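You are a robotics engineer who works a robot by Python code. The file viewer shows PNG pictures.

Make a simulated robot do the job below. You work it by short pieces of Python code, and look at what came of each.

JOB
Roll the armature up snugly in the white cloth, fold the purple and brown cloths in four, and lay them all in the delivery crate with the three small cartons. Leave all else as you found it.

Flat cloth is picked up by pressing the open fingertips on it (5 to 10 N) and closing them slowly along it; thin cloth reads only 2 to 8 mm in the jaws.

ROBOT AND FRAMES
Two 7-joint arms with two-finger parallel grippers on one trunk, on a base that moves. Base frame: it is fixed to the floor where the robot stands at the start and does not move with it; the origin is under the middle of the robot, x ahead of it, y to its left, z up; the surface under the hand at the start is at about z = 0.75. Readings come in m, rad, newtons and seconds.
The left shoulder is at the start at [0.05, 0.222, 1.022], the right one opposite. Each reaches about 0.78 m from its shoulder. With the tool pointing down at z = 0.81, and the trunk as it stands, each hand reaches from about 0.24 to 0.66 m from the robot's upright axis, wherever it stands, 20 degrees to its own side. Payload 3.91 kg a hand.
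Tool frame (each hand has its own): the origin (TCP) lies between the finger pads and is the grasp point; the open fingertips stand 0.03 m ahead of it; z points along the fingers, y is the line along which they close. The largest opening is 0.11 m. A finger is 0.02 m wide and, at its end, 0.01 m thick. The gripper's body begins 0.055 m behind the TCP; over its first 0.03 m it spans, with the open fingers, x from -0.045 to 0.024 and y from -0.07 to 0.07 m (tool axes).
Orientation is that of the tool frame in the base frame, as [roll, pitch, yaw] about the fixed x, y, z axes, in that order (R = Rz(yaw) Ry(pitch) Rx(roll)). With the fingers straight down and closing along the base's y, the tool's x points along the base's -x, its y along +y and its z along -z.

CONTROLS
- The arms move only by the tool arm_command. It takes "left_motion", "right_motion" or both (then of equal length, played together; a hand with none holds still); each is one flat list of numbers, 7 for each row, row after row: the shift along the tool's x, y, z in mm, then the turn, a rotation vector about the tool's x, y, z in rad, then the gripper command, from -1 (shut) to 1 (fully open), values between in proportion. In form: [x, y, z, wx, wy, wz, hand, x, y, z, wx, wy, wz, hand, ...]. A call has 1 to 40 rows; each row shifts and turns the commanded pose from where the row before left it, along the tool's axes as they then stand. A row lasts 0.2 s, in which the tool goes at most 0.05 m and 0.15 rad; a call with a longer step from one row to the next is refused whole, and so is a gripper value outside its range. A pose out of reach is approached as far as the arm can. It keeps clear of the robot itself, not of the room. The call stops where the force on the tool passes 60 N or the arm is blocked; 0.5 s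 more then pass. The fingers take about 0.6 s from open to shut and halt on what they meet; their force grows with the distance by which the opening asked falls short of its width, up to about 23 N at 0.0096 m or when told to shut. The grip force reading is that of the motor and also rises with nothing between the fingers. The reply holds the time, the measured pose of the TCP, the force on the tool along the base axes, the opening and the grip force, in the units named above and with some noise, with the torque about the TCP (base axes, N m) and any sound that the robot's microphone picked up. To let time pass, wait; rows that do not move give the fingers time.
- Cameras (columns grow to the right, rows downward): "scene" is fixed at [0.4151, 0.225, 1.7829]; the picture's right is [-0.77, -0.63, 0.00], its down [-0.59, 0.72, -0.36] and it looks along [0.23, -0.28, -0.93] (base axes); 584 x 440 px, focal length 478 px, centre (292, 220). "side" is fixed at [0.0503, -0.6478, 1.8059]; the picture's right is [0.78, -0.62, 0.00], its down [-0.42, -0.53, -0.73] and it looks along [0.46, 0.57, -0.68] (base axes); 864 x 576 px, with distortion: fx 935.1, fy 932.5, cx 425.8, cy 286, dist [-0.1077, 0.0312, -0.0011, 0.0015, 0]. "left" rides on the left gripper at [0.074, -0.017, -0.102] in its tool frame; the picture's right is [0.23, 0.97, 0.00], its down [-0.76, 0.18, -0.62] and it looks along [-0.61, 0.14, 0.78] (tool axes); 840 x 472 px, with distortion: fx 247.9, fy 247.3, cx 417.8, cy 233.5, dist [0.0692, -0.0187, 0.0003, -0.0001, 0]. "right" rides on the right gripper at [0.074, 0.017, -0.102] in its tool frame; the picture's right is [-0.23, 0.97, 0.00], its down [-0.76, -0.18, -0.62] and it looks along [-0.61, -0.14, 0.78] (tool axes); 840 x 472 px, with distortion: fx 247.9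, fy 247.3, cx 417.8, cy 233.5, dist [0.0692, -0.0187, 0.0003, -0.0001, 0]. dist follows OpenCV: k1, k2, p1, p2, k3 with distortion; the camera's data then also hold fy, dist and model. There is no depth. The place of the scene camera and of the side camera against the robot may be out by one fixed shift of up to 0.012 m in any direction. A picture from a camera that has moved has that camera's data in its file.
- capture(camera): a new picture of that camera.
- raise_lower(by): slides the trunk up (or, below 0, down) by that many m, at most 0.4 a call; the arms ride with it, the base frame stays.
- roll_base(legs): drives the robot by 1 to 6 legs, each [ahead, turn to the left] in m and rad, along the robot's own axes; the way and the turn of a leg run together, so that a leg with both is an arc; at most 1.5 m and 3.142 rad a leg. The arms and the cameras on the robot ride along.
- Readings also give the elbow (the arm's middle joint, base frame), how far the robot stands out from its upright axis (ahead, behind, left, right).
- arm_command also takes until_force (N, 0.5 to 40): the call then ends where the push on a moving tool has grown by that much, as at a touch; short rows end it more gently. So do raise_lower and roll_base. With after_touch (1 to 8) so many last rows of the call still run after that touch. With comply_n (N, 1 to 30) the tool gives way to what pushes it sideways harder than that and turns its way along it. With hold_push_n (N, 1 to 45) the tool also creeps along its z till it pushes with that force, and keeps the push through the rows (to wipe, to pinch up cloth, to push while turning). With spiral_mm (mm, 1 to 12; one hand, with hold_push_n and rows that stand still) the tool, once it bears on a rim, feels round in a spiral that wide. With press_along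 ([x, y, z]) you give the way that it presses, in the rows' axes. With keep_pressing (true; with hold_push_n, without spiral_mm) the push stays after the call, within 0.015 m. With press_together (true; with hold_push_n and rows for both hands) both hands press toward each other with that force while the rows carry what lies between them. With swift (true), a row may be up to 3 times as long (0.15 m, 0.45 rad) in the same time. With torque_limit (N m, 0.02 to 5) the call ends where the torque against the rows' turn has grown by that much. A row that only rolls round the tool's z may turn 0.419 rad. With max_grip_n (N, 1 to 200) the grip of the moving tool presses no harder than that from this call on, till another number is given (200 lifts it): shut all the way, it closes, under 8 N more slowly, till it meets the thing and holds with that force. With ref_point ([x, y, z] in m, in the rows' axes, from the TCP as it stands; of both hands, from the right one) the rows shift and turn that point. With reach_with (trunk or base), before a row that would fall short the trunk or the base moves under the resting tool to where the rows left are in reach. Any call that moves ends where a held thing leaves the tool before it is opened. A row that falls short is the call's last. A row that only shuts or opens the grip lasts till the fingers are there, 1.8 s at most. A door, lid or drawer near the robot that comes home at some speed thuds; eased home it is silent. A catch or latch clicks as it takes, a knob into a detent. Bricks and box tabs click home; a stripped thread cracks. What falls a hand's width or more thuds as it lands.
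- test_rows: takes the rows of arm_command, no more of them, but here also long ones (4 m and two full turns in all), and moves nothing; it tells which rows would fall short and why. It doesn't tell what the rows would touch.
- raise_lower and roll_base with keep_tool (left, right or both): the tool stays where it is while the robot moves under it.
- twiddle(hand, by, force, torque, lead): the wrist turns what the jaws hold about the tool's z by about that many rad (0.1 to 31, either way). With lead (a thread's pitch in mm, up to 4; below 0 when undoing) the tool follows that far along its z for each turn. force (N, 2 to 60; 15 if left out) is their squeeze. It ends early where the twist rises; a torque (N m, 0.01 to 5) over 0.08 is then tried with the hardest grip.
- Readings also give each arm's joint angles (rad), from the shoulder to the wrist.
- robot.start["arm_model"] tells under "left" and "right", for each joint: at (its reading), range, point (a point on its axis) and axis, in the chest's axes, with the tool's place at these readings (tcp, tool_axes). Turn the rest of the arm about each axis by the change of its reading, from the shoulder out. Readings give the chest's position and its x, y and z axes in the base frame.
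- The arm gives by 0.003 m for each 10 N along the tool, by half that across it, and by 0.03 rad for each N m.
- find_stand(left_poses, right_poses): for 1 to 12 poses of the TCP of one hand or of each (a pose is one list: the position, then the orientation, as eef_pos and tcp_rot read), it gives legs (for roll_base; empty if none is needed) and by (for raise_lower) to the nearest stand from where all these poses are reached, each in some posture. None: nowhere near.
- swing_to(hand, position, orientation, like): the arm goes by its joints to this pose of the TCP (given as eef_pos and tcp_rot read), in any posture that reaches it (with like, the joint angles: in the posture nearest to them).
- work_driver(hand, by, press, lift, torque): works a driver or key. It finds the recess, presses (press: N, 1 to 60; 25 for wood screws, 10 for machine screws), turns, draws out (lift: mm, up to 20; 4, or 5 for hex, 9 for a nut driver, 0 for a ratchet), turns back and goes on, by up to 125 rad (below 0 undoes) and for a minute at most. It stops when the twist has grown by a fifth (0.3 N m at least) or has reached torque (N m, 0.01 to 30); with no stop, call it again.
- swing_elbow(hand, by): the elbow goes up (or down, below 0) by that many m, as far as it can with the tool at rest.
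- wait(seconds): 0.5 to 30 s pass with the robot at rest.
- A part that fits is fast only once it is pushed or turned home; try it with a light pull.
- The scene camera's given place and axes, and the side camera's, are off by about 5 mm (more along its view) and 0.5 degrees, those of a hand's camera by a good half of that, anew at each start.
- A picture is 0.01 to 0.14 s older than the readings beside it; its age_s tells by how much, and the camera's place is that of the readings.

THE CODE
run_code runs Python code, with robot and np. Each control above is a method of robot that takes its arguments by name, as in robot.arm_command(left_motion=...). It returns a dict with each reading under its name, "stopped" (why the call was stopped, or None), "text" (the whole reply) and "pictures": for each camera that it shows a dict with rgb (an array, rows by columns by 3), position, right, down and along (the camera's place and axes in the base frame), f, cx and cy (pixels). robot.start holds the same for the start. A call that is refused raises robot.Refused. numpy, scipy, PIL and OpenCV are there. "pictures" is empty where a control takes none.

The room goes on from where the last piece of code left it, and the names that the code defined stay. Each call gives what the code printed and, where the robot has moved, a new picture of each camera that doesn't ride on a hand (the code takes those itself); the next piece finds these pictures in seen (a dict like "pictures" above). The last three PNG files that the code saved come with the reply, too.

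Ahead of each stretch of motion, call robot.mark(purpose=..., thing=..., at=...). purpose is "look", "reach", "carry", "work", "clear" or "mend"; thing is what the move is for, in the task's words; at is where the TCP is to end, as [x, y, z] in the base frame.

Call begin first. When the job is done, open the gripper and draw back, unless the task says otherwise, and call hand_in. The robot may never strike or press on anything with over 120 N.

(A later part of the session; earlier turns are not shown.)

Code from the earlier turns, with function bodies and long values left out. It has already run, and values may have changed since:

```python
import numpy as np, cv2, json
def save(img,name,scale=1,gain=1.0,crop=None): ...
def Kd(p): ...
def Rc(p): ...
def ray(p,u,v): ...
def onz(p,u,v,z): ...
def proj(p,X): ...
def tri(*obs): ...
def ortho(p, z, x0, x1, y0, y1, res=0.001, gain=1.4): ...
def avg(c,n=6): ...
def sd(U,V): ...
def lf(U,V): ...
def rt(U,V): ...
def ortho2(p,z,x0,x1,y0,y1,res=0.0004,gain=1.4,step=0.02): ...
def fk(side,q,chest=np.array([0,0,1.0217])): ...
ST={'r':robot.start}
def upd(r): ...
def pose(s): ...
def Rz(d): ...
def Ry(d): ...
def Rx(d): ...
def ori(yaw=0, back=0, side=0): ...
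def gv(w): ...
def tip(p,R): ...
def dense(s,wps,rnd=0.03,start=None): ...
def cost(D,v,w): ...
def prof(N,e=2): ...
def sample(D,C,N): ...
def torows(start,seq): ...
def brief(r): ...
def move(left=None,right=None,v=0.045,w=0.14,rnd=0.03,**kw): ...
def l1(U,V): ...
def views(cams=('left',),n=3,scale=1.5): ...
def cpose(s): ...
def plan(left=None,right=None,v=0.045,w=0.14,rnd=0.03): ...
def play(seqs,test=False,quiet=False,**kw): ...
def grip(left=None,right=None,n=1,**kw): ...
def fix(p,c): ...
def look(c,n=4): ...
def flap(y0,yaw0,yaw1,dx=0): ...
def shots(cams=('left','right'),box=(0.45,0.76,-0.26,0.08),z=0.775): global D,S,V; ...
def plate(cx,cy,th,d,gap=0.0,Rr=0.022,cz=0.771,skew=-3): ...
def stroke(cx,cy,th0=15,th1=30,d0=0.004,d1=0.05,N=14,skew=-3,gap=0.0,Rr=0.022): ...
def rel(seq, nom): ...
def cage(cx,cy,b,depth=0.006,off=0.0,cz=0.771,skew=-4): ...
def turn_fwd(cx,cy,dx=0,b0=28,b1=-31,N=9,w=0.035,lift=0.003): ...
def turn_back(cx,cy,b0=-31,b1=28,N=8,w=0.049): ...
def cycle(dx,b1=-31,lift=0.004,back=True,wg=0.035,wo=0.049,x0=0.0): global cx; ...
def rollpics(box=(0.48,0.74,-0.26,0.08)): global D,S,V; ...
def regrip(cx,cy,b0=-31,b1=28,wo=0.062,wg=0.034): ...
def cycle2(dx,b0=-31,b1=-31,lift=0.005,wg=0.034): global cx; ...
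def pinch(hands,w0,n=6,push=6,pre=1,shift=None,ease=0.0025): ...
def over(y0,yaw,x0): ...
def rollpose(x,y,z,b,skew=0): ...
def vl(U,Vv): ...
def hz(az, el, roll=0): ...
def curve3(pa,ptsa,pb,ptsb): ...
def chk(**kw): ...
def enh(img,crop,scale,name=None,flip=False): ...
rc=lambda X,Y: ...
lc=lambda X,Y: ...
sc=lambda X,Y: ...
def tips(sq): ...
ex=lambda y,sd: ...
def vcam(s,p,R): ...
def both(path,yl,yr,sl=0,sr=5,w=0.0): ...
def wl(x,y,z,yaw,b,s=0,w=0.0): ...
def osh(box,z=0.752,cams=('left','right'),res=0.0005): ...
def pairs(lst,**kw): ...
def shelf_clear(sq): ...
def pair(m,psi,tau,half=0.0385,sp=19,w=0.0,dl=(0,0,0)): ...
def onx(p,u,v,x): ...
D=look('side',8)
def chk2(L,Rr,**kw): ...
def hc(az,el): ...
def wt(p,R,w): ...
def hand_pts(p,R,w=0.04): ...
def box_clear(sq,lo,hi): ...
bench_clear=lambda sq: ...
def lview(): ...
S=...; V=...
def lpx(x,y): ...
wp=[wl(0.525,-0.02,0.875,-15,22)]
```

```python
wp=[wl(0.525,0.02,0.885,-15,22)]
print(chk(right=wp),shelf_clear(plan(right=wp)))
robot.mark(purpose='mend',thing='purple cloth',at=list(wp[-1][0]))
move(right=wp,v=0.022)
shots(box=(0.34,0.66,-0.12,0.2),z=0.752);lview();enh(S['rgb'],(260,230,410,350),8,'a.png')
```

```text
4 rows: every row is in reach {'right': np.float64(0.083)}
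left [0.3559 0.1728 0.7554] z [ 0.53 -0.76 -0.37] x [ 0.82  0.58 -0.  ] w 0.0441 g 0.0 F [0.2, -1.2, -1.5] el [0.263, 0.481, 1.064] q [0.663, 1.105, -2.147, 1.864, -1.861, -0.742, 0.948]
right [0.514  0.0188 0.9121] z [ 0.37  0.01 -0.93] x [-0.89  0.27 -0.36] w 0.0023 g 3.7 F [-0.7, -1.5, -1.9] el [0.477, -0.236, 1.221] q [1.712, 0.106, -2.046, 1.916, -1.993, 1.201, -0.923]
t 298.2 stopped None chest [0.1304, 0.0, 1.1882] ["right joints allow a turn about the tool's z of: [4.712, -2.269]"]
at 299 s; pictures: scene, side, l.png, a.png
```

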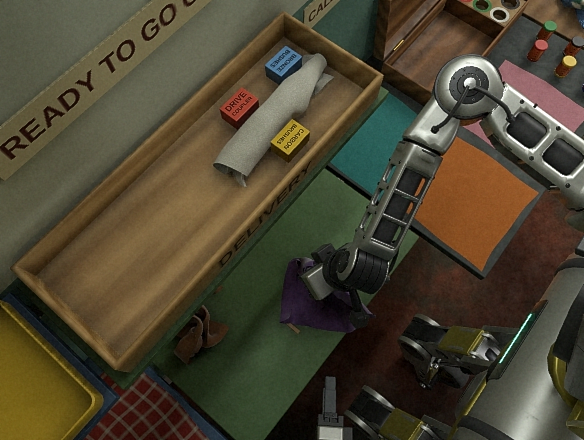

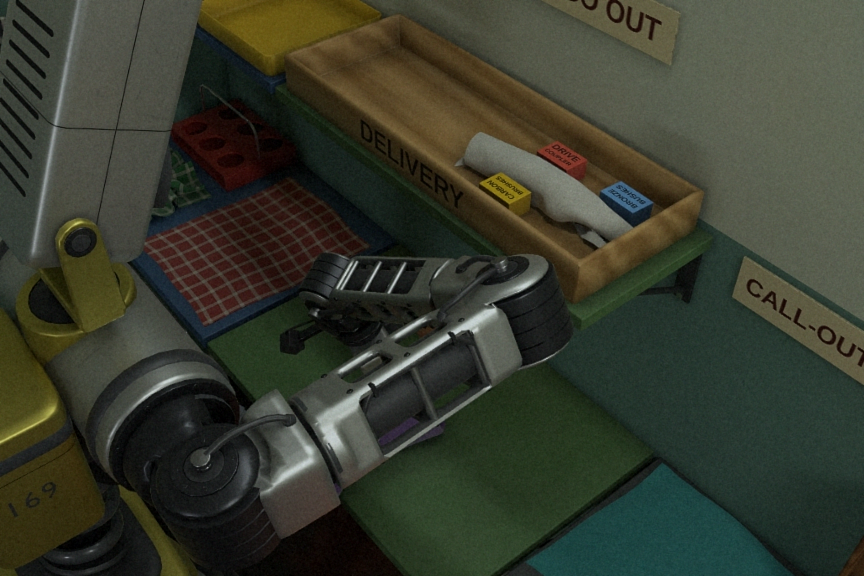

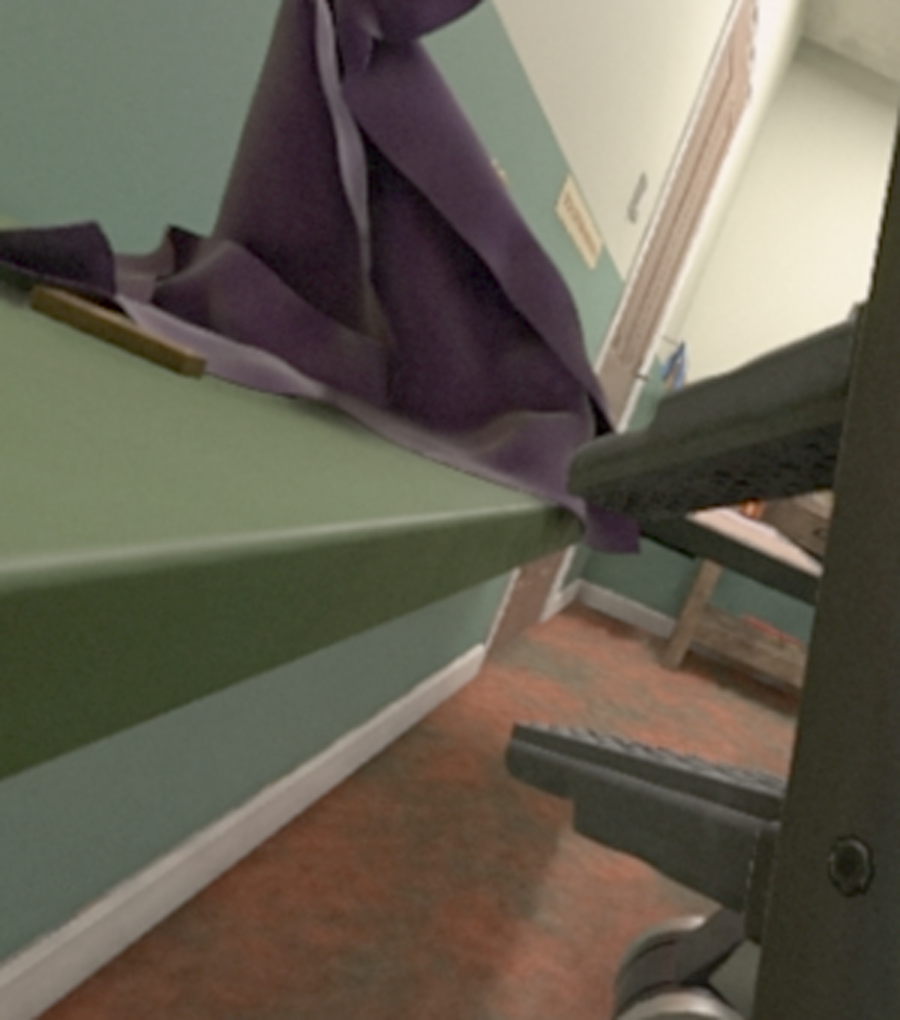

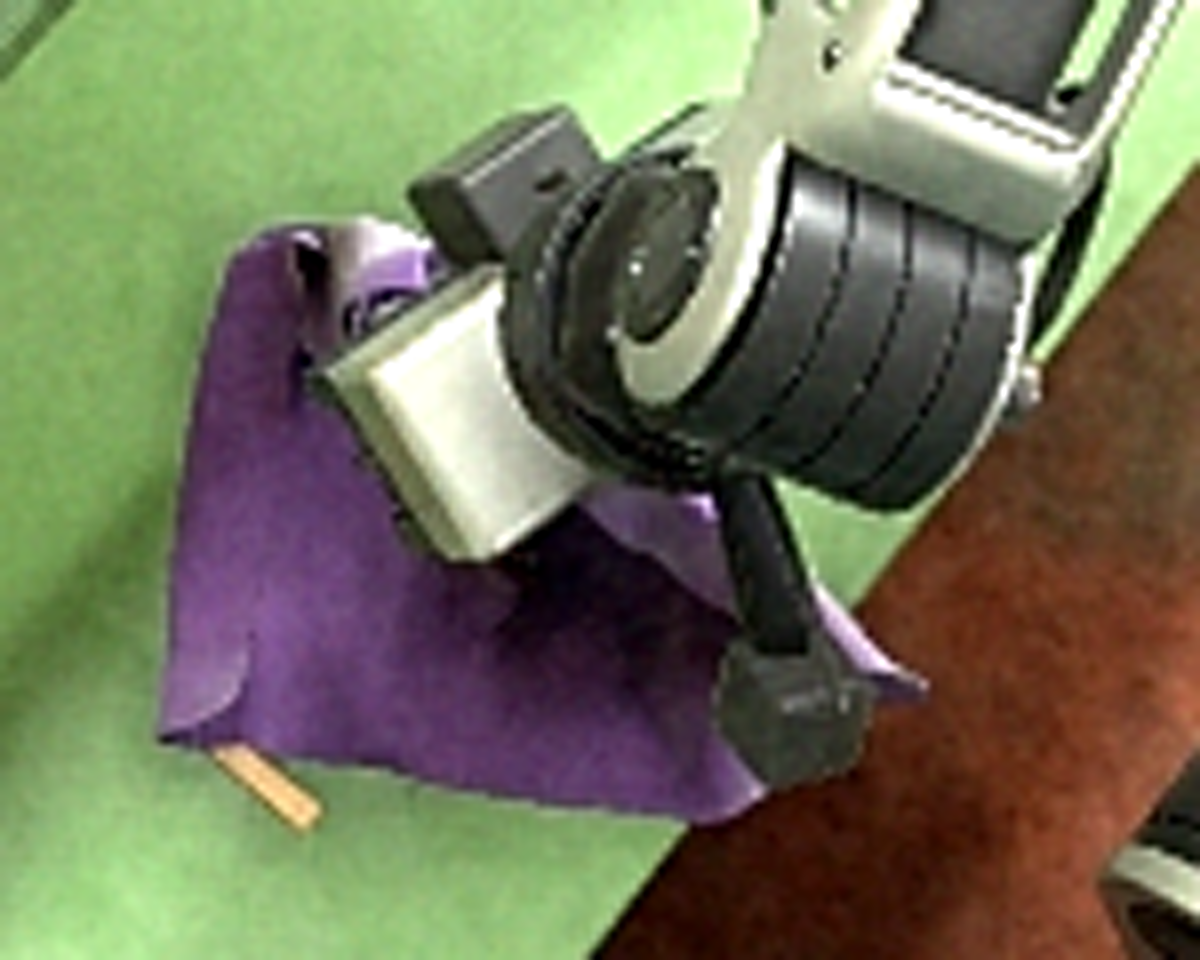

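```python
print(tri((V['left'],*lpx(640,552)),(S,260+928/8,230+688/8)))
print(onz(S,260+720/8,230+822/8,0.752).round(3),onz(S,260+815/8,230+590/8,0.765).round(3))
for az in(-62,-70,-78,-85):
    for el in(15,22,30):
        wp=[wt((0.381,-0.028,0.745),hc(az,el),0.044)]
        print(az,el,chk(left=wp)[:150],bench_clear(plan(left=wp)))
```

```text
(array([ 0.375 , -0.0263,  0.7364]), [0.0005, 0.0005])
[0.398 0.041 0.752] [ 0.415 -0.021  0.765]
-62 15 6 rows: left hand would fall short: row 3, 4, 5, 6 (row 3: the arm would meet the robot's body; short by 0.04 m and 0.035 rad; another posture of the  {'left': -0.004}
-62 22 6 rows: left hand would fall short: row 3, 4, 5, 6 (row 3: the arm would meet the robot's body; short by 0.041 m and 0.035 rad; another posture of the {'left': 0.008}
-62 30 6 rows: every row is in reach {'left': 0.023}
-70 15 6 rows: every row is in reach {'left': -0.01}
-70 22 6 rows: every row is in reach {'left': 0.006}
-70 30 6 rows: every row is in reach {'left': 0.018}
-78 15 6 rows: every row is in reach {'left': -0.01}
-78 22 6 rows: every row is in reach {'left': 0.006}
-78 30 6 rows: every row is in reach {'left': 0.016}
-85 15 6 rows: every row is in reach {'left': -0.01}
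-85 22 6 rows: every row is in reach {'left': 0.004}
-85 30 6 rows: every row is in reach {'left': 0.005}
at 299 s; pictures: scene, side
```

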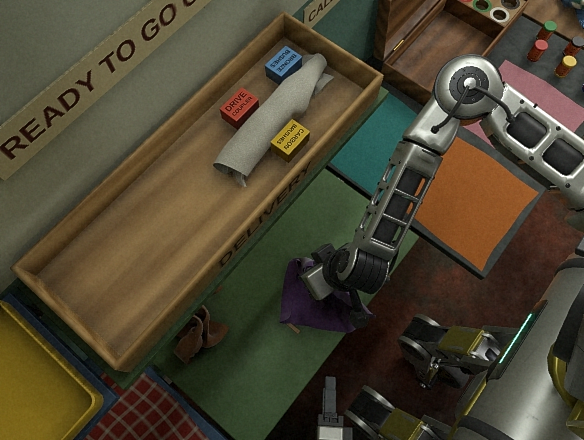

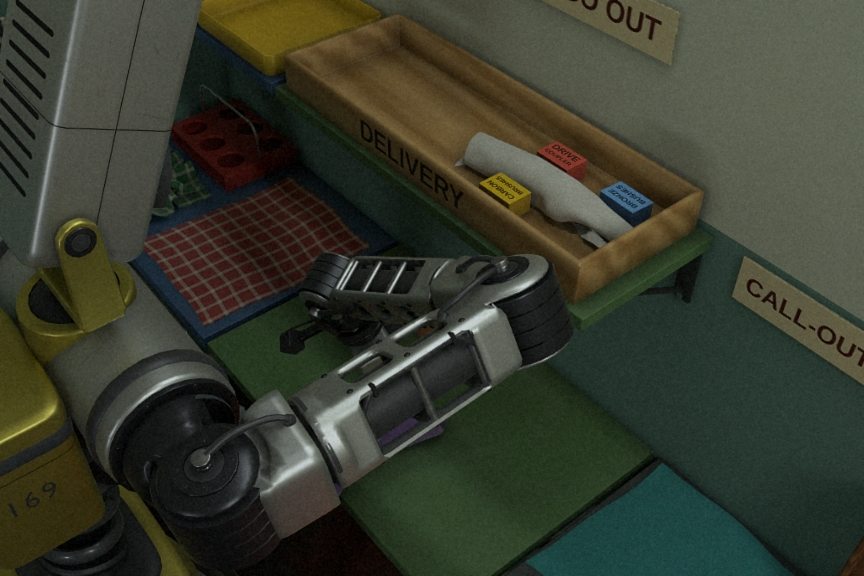

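```python
wr=[wl(0.60,-0.06,0.86,-15,30,4),wl(0.64,-0.16,0.815,-20,32,12)]
wlf=[wt((0.372,0.13,0.80),hc(-58,40),0.044),wl(0.44,0.04,0.83,-90,0,-14,0.044)]
sq=plan(left=wlf,right=wr,v=0.03)
play(sq,test=True);print(shelf_clear(sq),bench_clear(sq))
def hh_clear(sq):
    L=sq.get('left') or [cpose('left')+(0,)];Rr=sq.get('right') or [cpose('right')+(0,)]
    n=max(len(L),len(Rr));best=9
    for i in range(n):
        a=L[min(i,len(L)-1)];b=Rr[min(i,len(Rr)-1)]
        for c,r in hand_pts(a[0],a[1]):
            for d,s in hand_pts(b[0],b[1]): best=min(best,np.linalg.norm(c-d)-r-s)
    return round(float(best),3)
print(hh_clear(sq))
```

```text
13 rows: every row is in reach
{'left': np.float64(0.102), 'right': np.float64(0.058)} {'left': 0.038, 'right': 0.095}
0.1
at 299 s; pictures: scene, side
```

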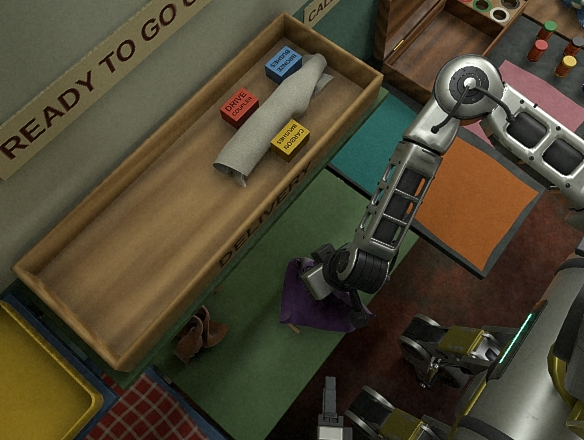

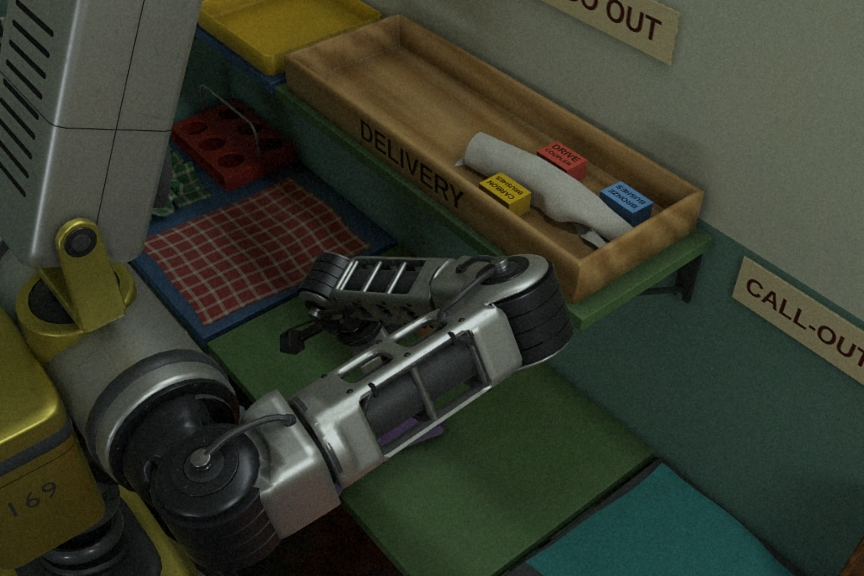

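```python
robot.mark(purpose='mend',thing='purple cloth',at=list(wr[-1][0]))
play(sq)
osh((0.38,0.70,-0.22,0.14))
```

```text
left [0.4398 0.0479 0.858 ] z [-0.   -0.25 -0.97] x [-0.    0.97 -0.25] w 0.0441 g 0.0 F [-1.2, -0.2, -1.7] el [0.431, 0.371, 1.124] q [1.347, 0.586, -1.878, 2.108, 1.173, -1.061, 0.038]
right [ 0.6235 -0.1668  0.8378] z [ 0.53  0.18 -0.83] x [-0.8   0.44 -0.42] w 0.0023 g 3.5 F [-0.4, -2.1, -1.4] el [0.41, -0.41, 1.159] q [1.494, 0.738, -2.145, 1.81, -2.512, 0.688, -1.084]
t 301.9 stopped None chest [0.1304, 0.0001, 1.1875] ["left joints allow a turn about the tool's z of: [3.316, -3.84]", "right joints allow a turn about the tool's z of: [5.411, -2.269]"]
at 302 s; pictures: scene, side, l.png, a.png, o.png
```

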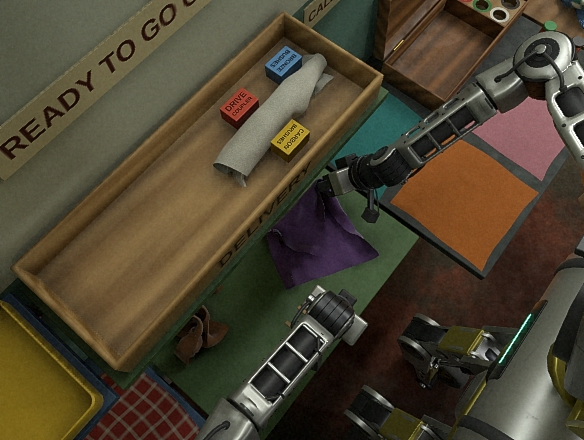

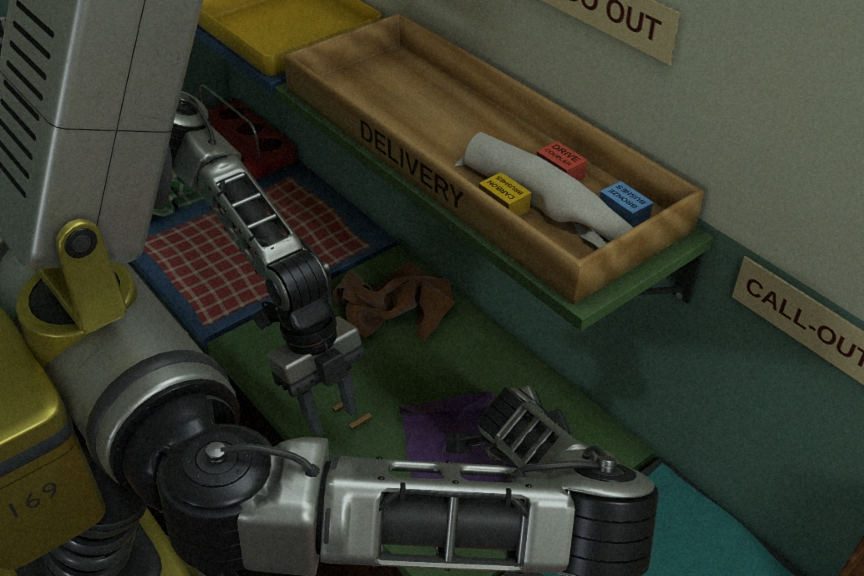

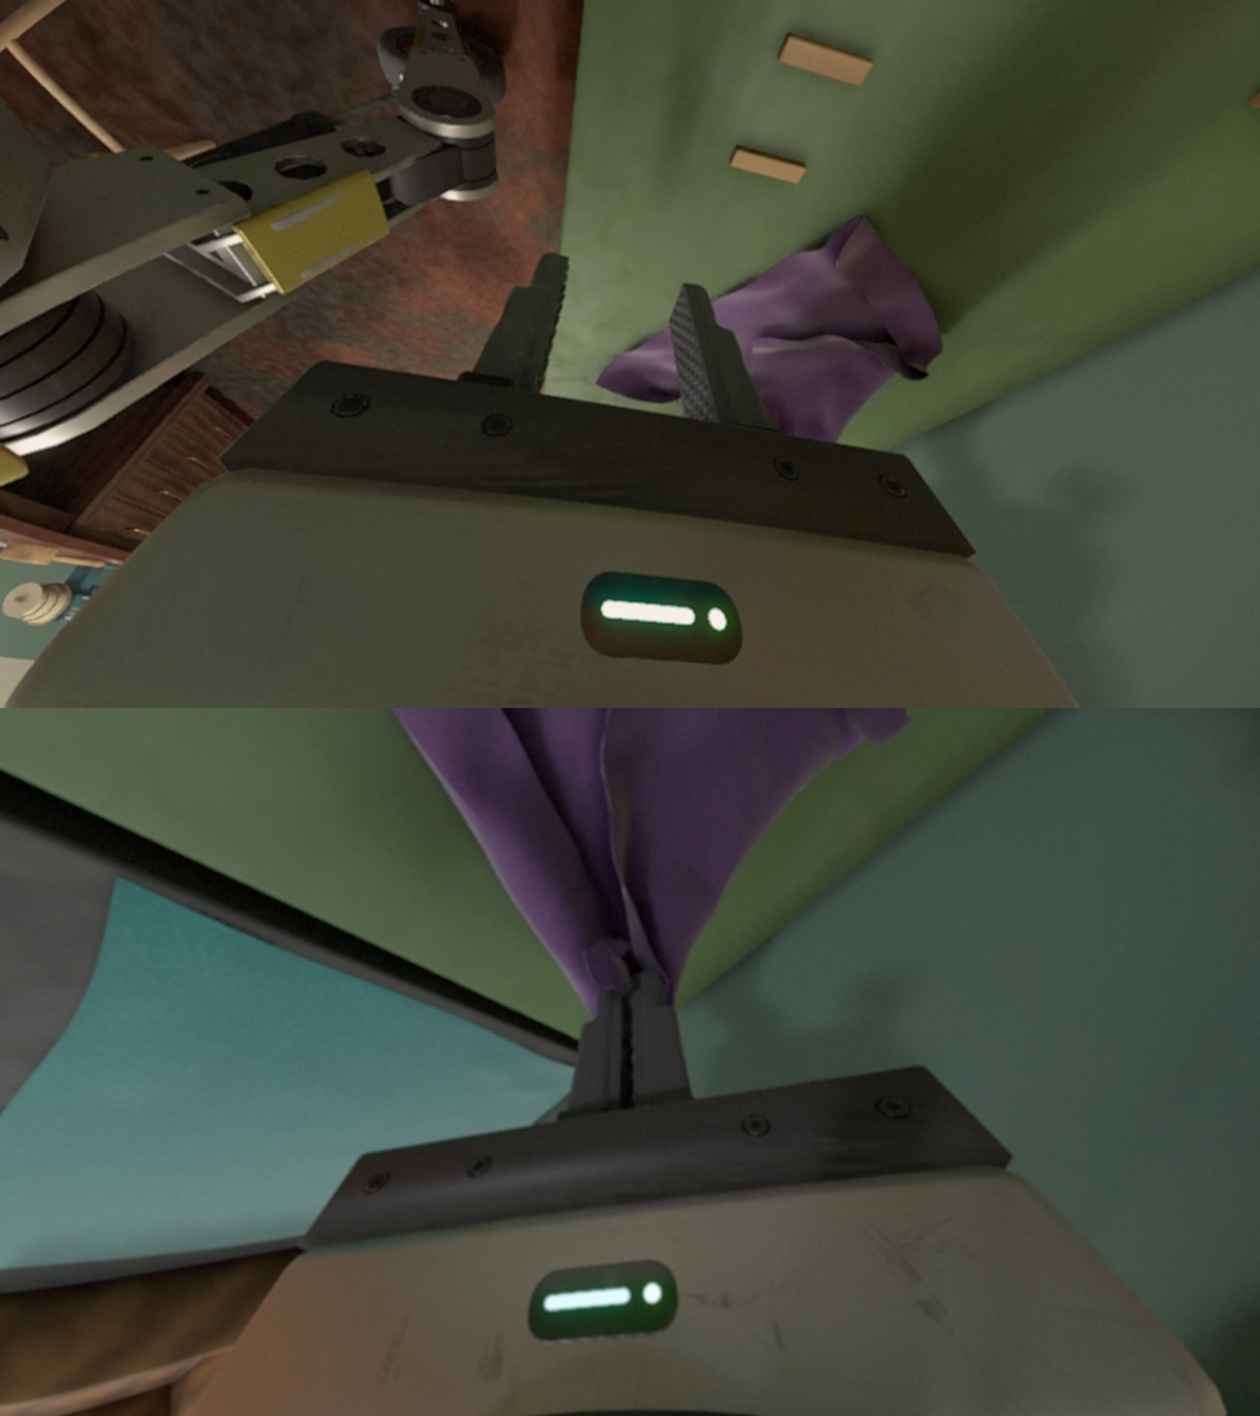

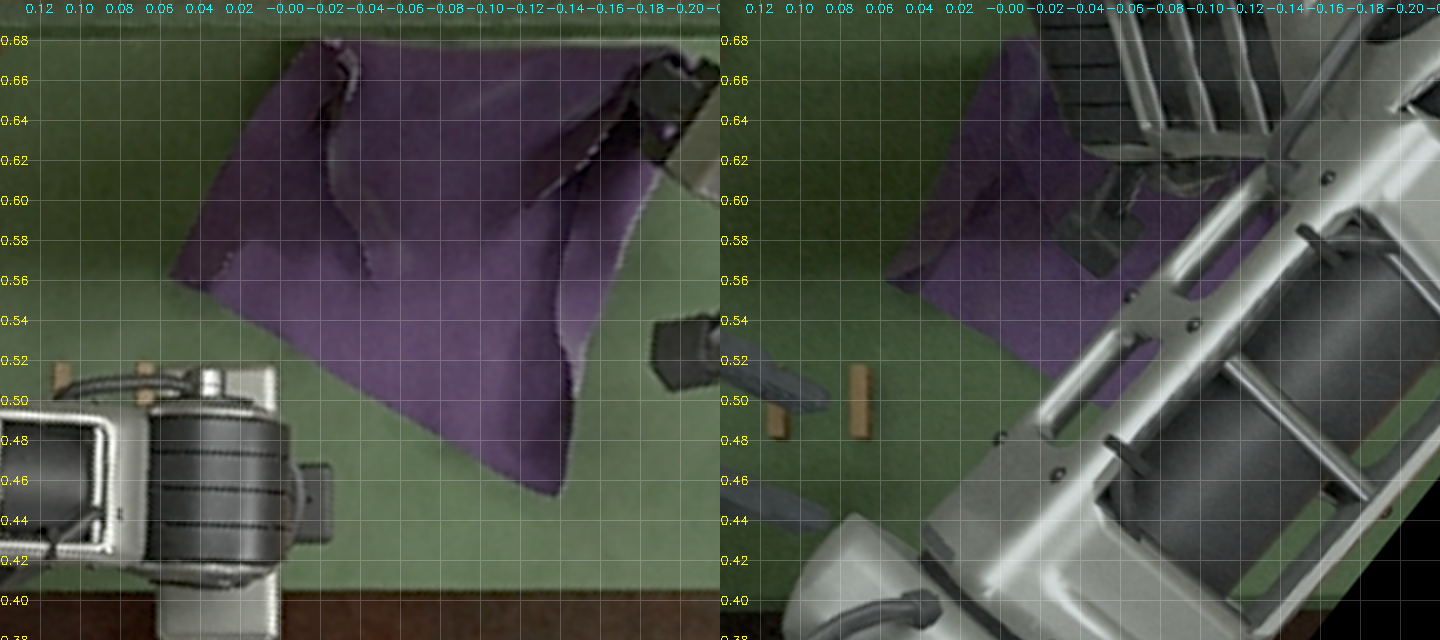

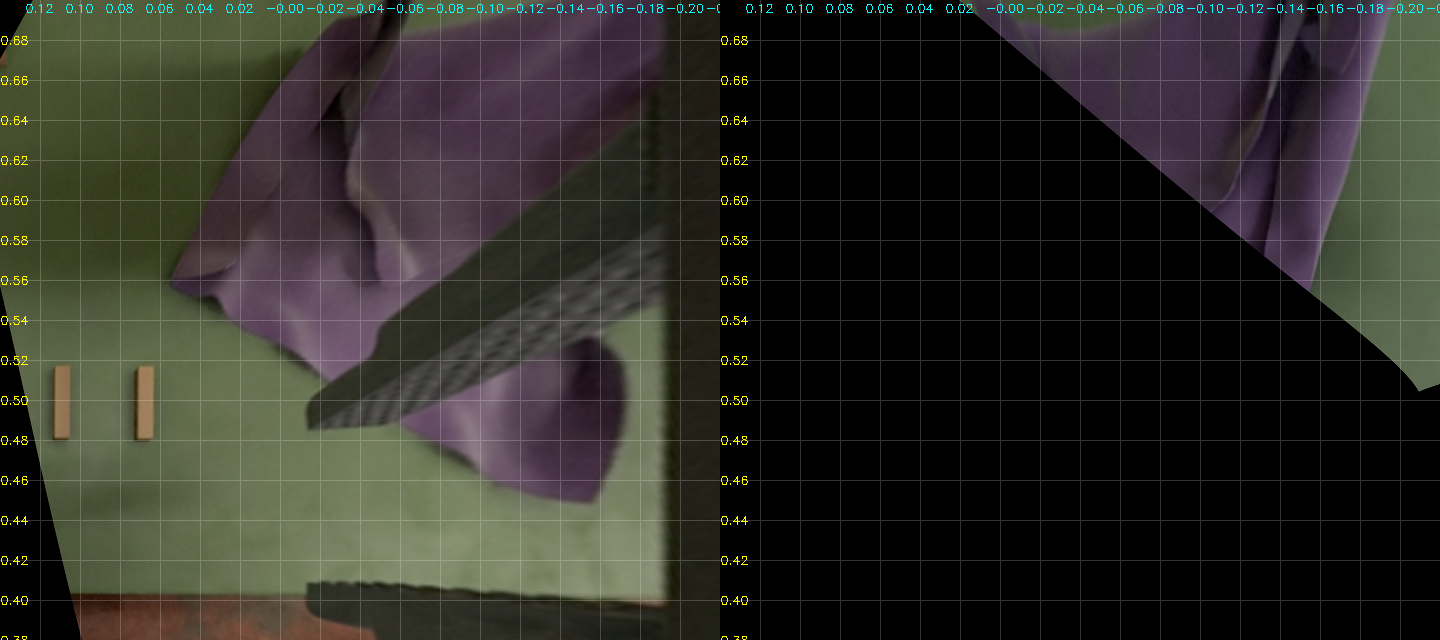

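```python
us=proj(S,[0.452,-0.139,0.752])[0]
print(tri((V['left'],597/1.5,383/1.5),(S,*us)))
RB=Rz(28)@Rx(-10)@ori(-90)
cB=np.array([0.452,-0.133,0])+0.036*np.array([np.cos(np.radians(32)),np.sin(np.radians(32)),0])
print(cB)
wr=[wl(0.635,-0.172,0.805,20,18,36)]
wlf=[wt((0.47,-0.07,0.81),RB,0.042),wt((cB[0],cB[1],0.785),RB,0.042)]
sq=plan(left=wlf,right=wr,v=0.03)
play(sq,test=True);print(shelf_clear(sq),bench_clear(sq),hh_clear(sq))
enh(V['left']['rgb'],(370,130,650,310),4,'l.png');enh(S['rgb'],(255,180,405,300),8,'a.png')
```

```text
(array([ 0.4499, -0.1345,  0.7649]), [0.0015, 0.0015])
[ 0.48252973 -0.11392291  0.        ]
8 rows: every row is in reach
{'left': np.float64(0.102), 'right': np.float64(0.079)} {'left': 0.111, 'right': 0.073} 0.056
at 302 s; pictures: scene, side, l.png, a.png
```

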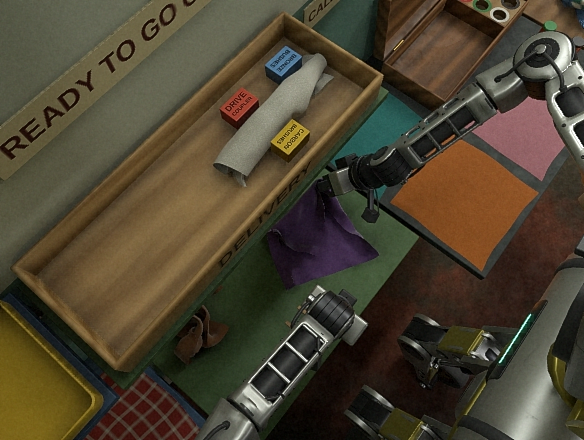

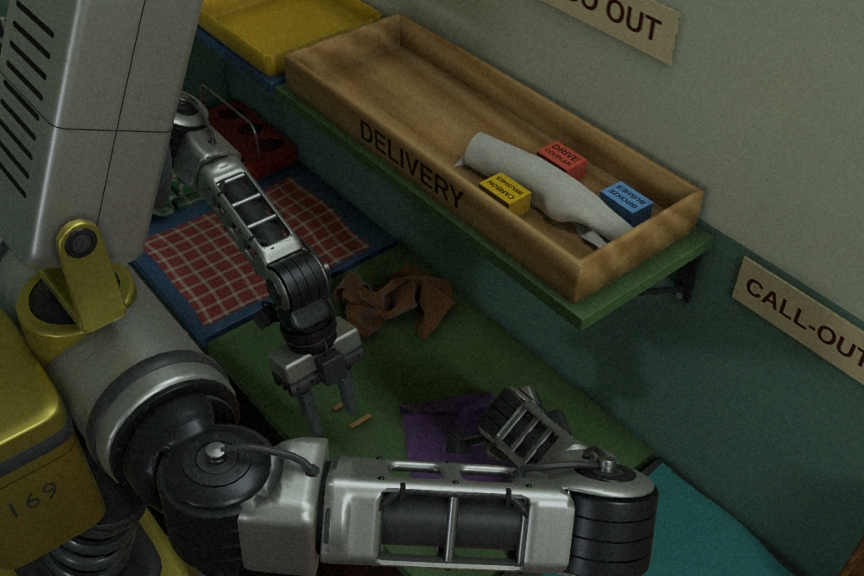

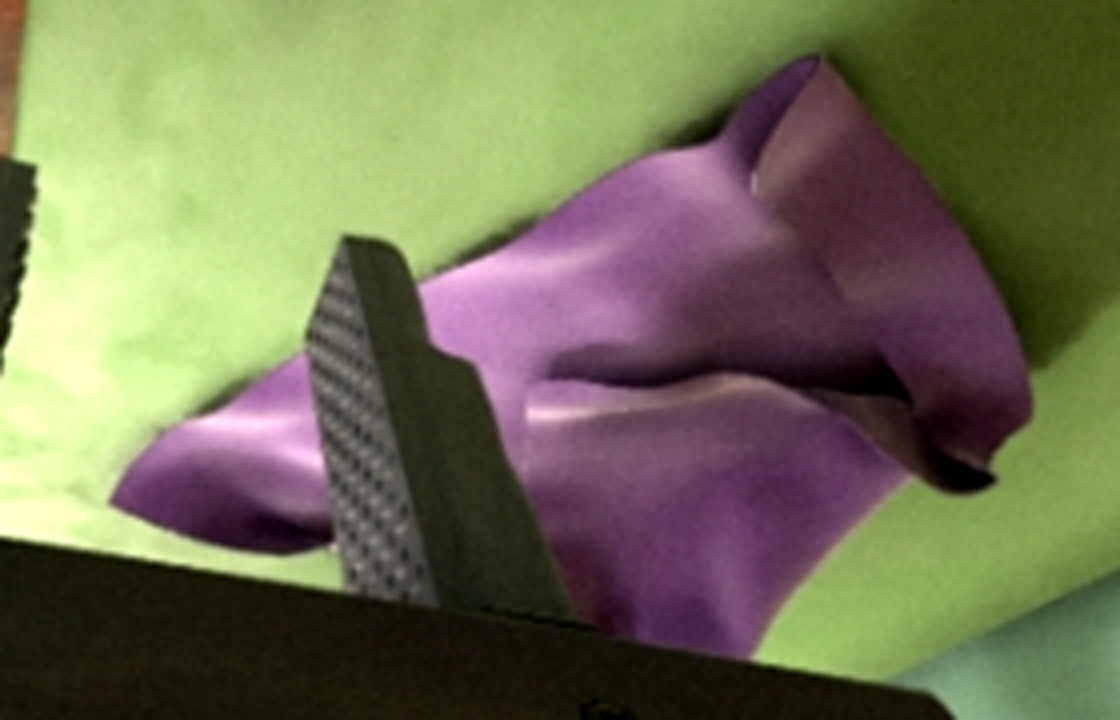

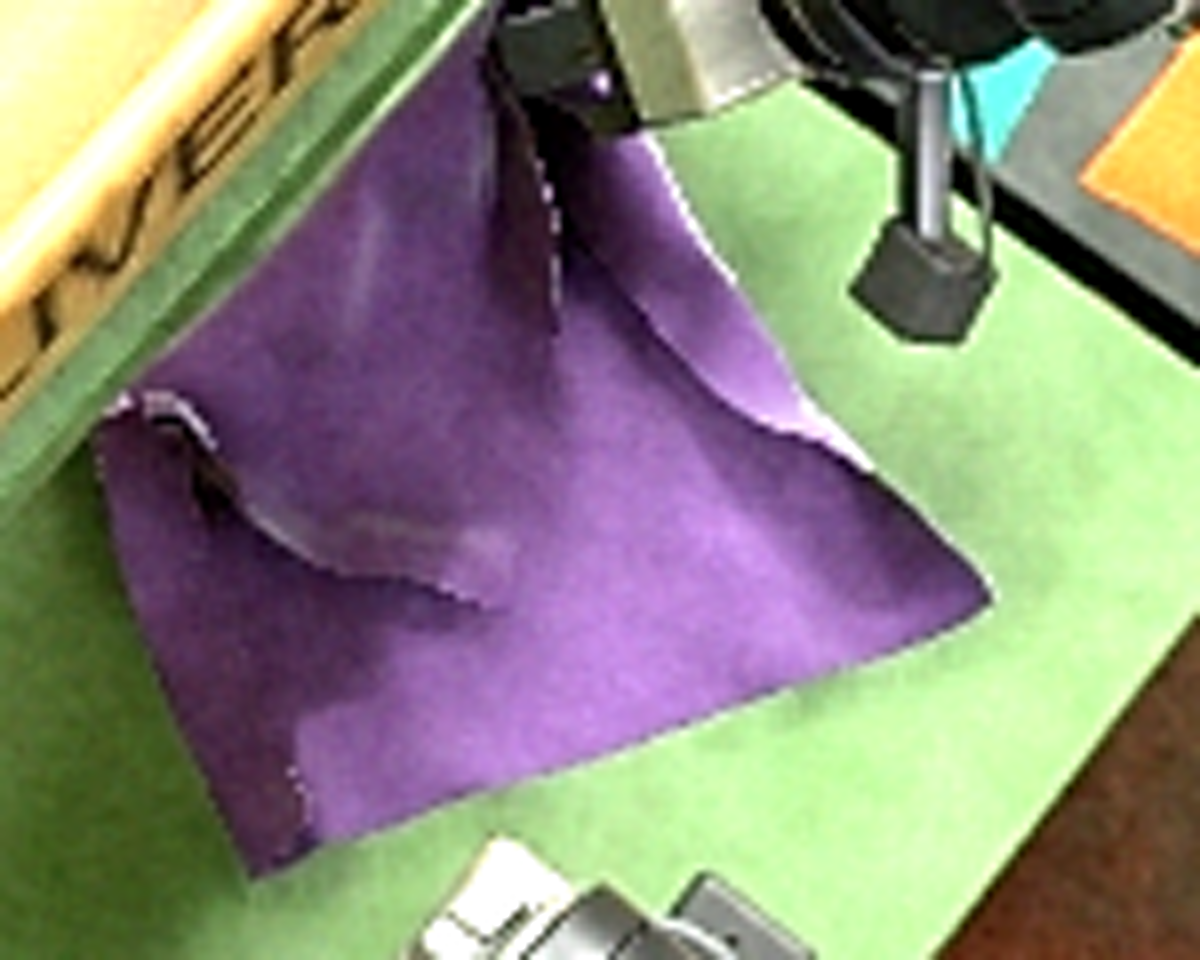

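```python
robot.mark(purpose='reach',thing='purple cloth corner',at=list(wlf[-1][0]))
play(sq)
osh((0.40,0.60,-0.20,0.0),res=0.0003)
p,R=pose('left');print('tips',p+0.03*R[:,2]+0.026*R[:,1],p+0.03*R[:,2]-0.026*R[:,1])
```

```text
left [ 0.4798 -0.1088  0.8131] z [ 0.08 -0.16 -0.98] x [-0.47  0.87 -0.17] w 0.0412 g 0.2 F [0.0, -0.5, -0.6] el [0.455, 0.2, 1.074] q [1.192, -0.009, -1.798, 1.504, 1.108, -1.185, 0.548]
right [ 0.6247 -0.1897  0.8262] z [ 0.31  0.56 -0.77] x [-0.9  -0.1  -0.43] w 0.0023 g 3.5 F [-0.7, -1.5, -4.4] el [0.344, -0.447, 1.079] q [0.97, 0.918, -1.442, 1.543, -1.487, 0.607, -3.002]
t 304.8 stopped None chest [0.1304, -0.0, 1.1879] ["left joints allow a turn about the tool's z of: [3.665, -2.967]", "right joints allow a turn about the tool's z of: [6.283, 0.0]"]
tips [ 0.50502123 -0.10123635  0.78339006] [ 0.45916675 -0.1257568   0.78372764]
at 305 s; pictures: scene, side, l.png, a.png, o.png
```

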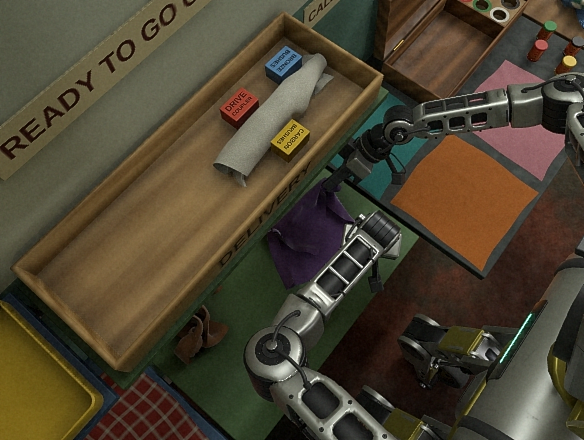

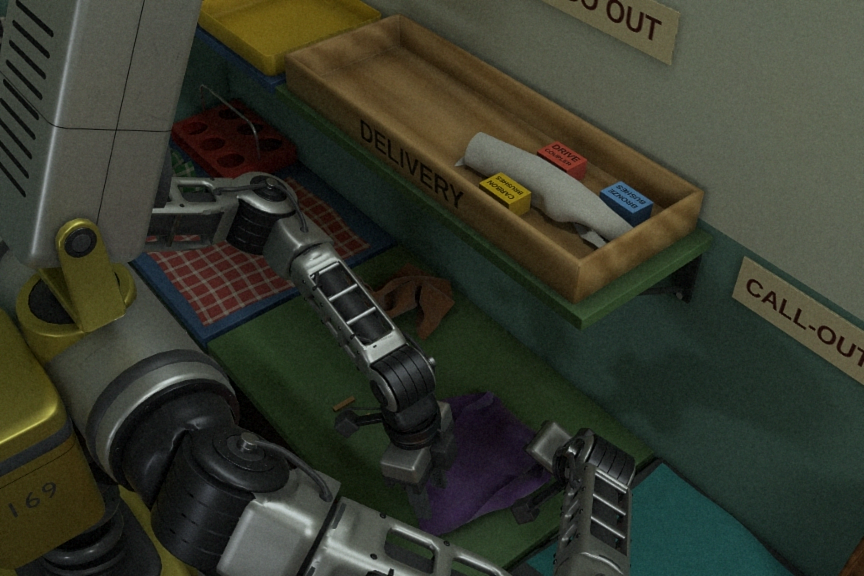

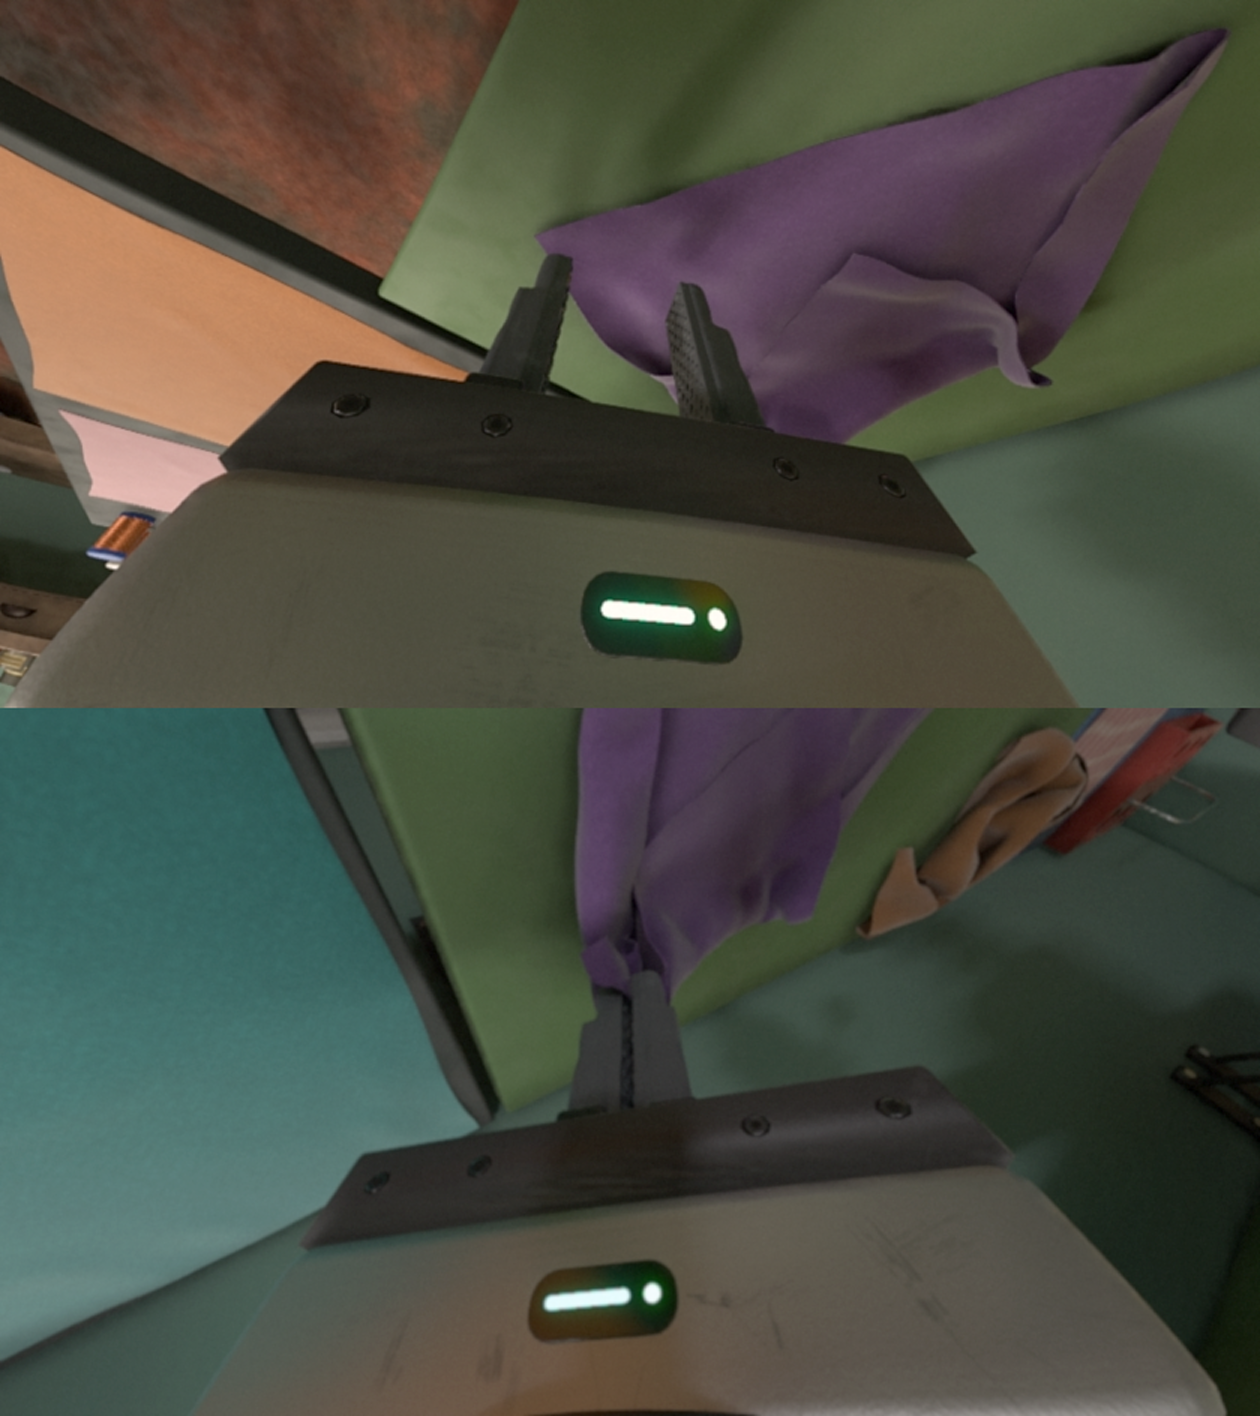

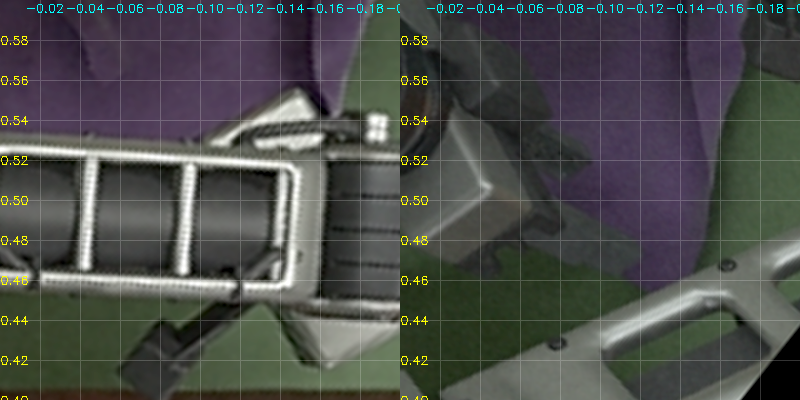

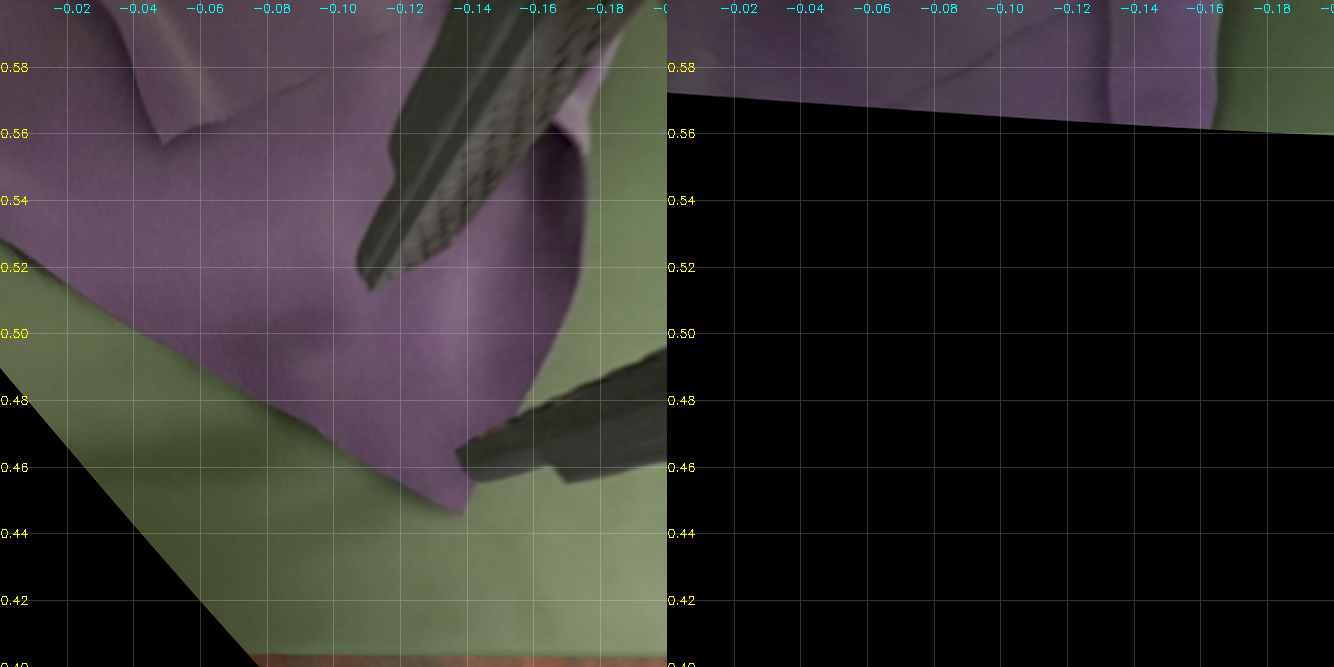

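```python
RB=Rz(21)@Rx(-8)@ori(-90)
wp=[wt((0.481,-0.124,0.756),RB,0.042)]
print(chk(left=wp),hh_clear(plan(left=wp)))
robot.mark(purpose='reach',thing='purple cloth corner',at=list(wp[-1][0]))
move(left=wp,v=0.015,quiet=True)
r=pinch(['left'],0.042,n=6,push=6)
osh((0.40,0.60,-0.20,0.0),res=0.0003)
```

```text
1 rows: every row is in reach 0.04
left [ 0.4794 -0.1206  0.7826] z [ 0.05 -0.13 -0.99] x [-0.36  0.92 -0.14] w 0.0017 g 18.5 F [-1.0, 0.6, 5.7] el [0.446, 0.178, 1.06] q [1.138, -0.086, -1.829, 1.351, 1.131, -1.15, 0.365]
right [ 0.6245 -0.1895  0.8265] z [ 0.31  0.56 -0.77] x [-0.9  -0.1  -0.43] w 0.0023 g 3.3 F [-0.7, -1.5, -4.5] el [0.344, -0.447, 1.079] q [0.97, 0.918, -1.442, 1.543, -1.487, 0.607, -3.002]
t 313.5 stopped None chest [0.1301, 0.0001, 1.188] ["left joints allow a turn about the tool's z of: [3.491, -3.142]"]
left [ 0.4795 -0.121   0.7826] z [ 0.05 -0.13 -0.99] x [-0.36  0.92 -0.14] w 0.0017 g 18.1 F [-1.7, 0.6, 2.8] el [0.446, 0.177, 1.06] q [1.138, -0.087, -1.829, 1.349, 1.131, -1.154, 0.365]
right [ 0.6246 -0.1895  0.8263] z [ 0.31  0.56 -0.77] x [-0.9  -0.1  -0.43] w 0.0023 g 3.5 F [-0.9, -1.8, -4.1] el [0.344, -0.447, 1.079] q [0.97, 0.918, -1.442, 1.545, -1.487, 0.607, -3.002]
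t 314.2 stopped None chest [0.1304, -0.0, 1.1879] ["left joints allow a turn about the tool's z of: [3.491, -3.142]"]
at 314 s; pictures: scene, side, l.png, a.png, o.png
```

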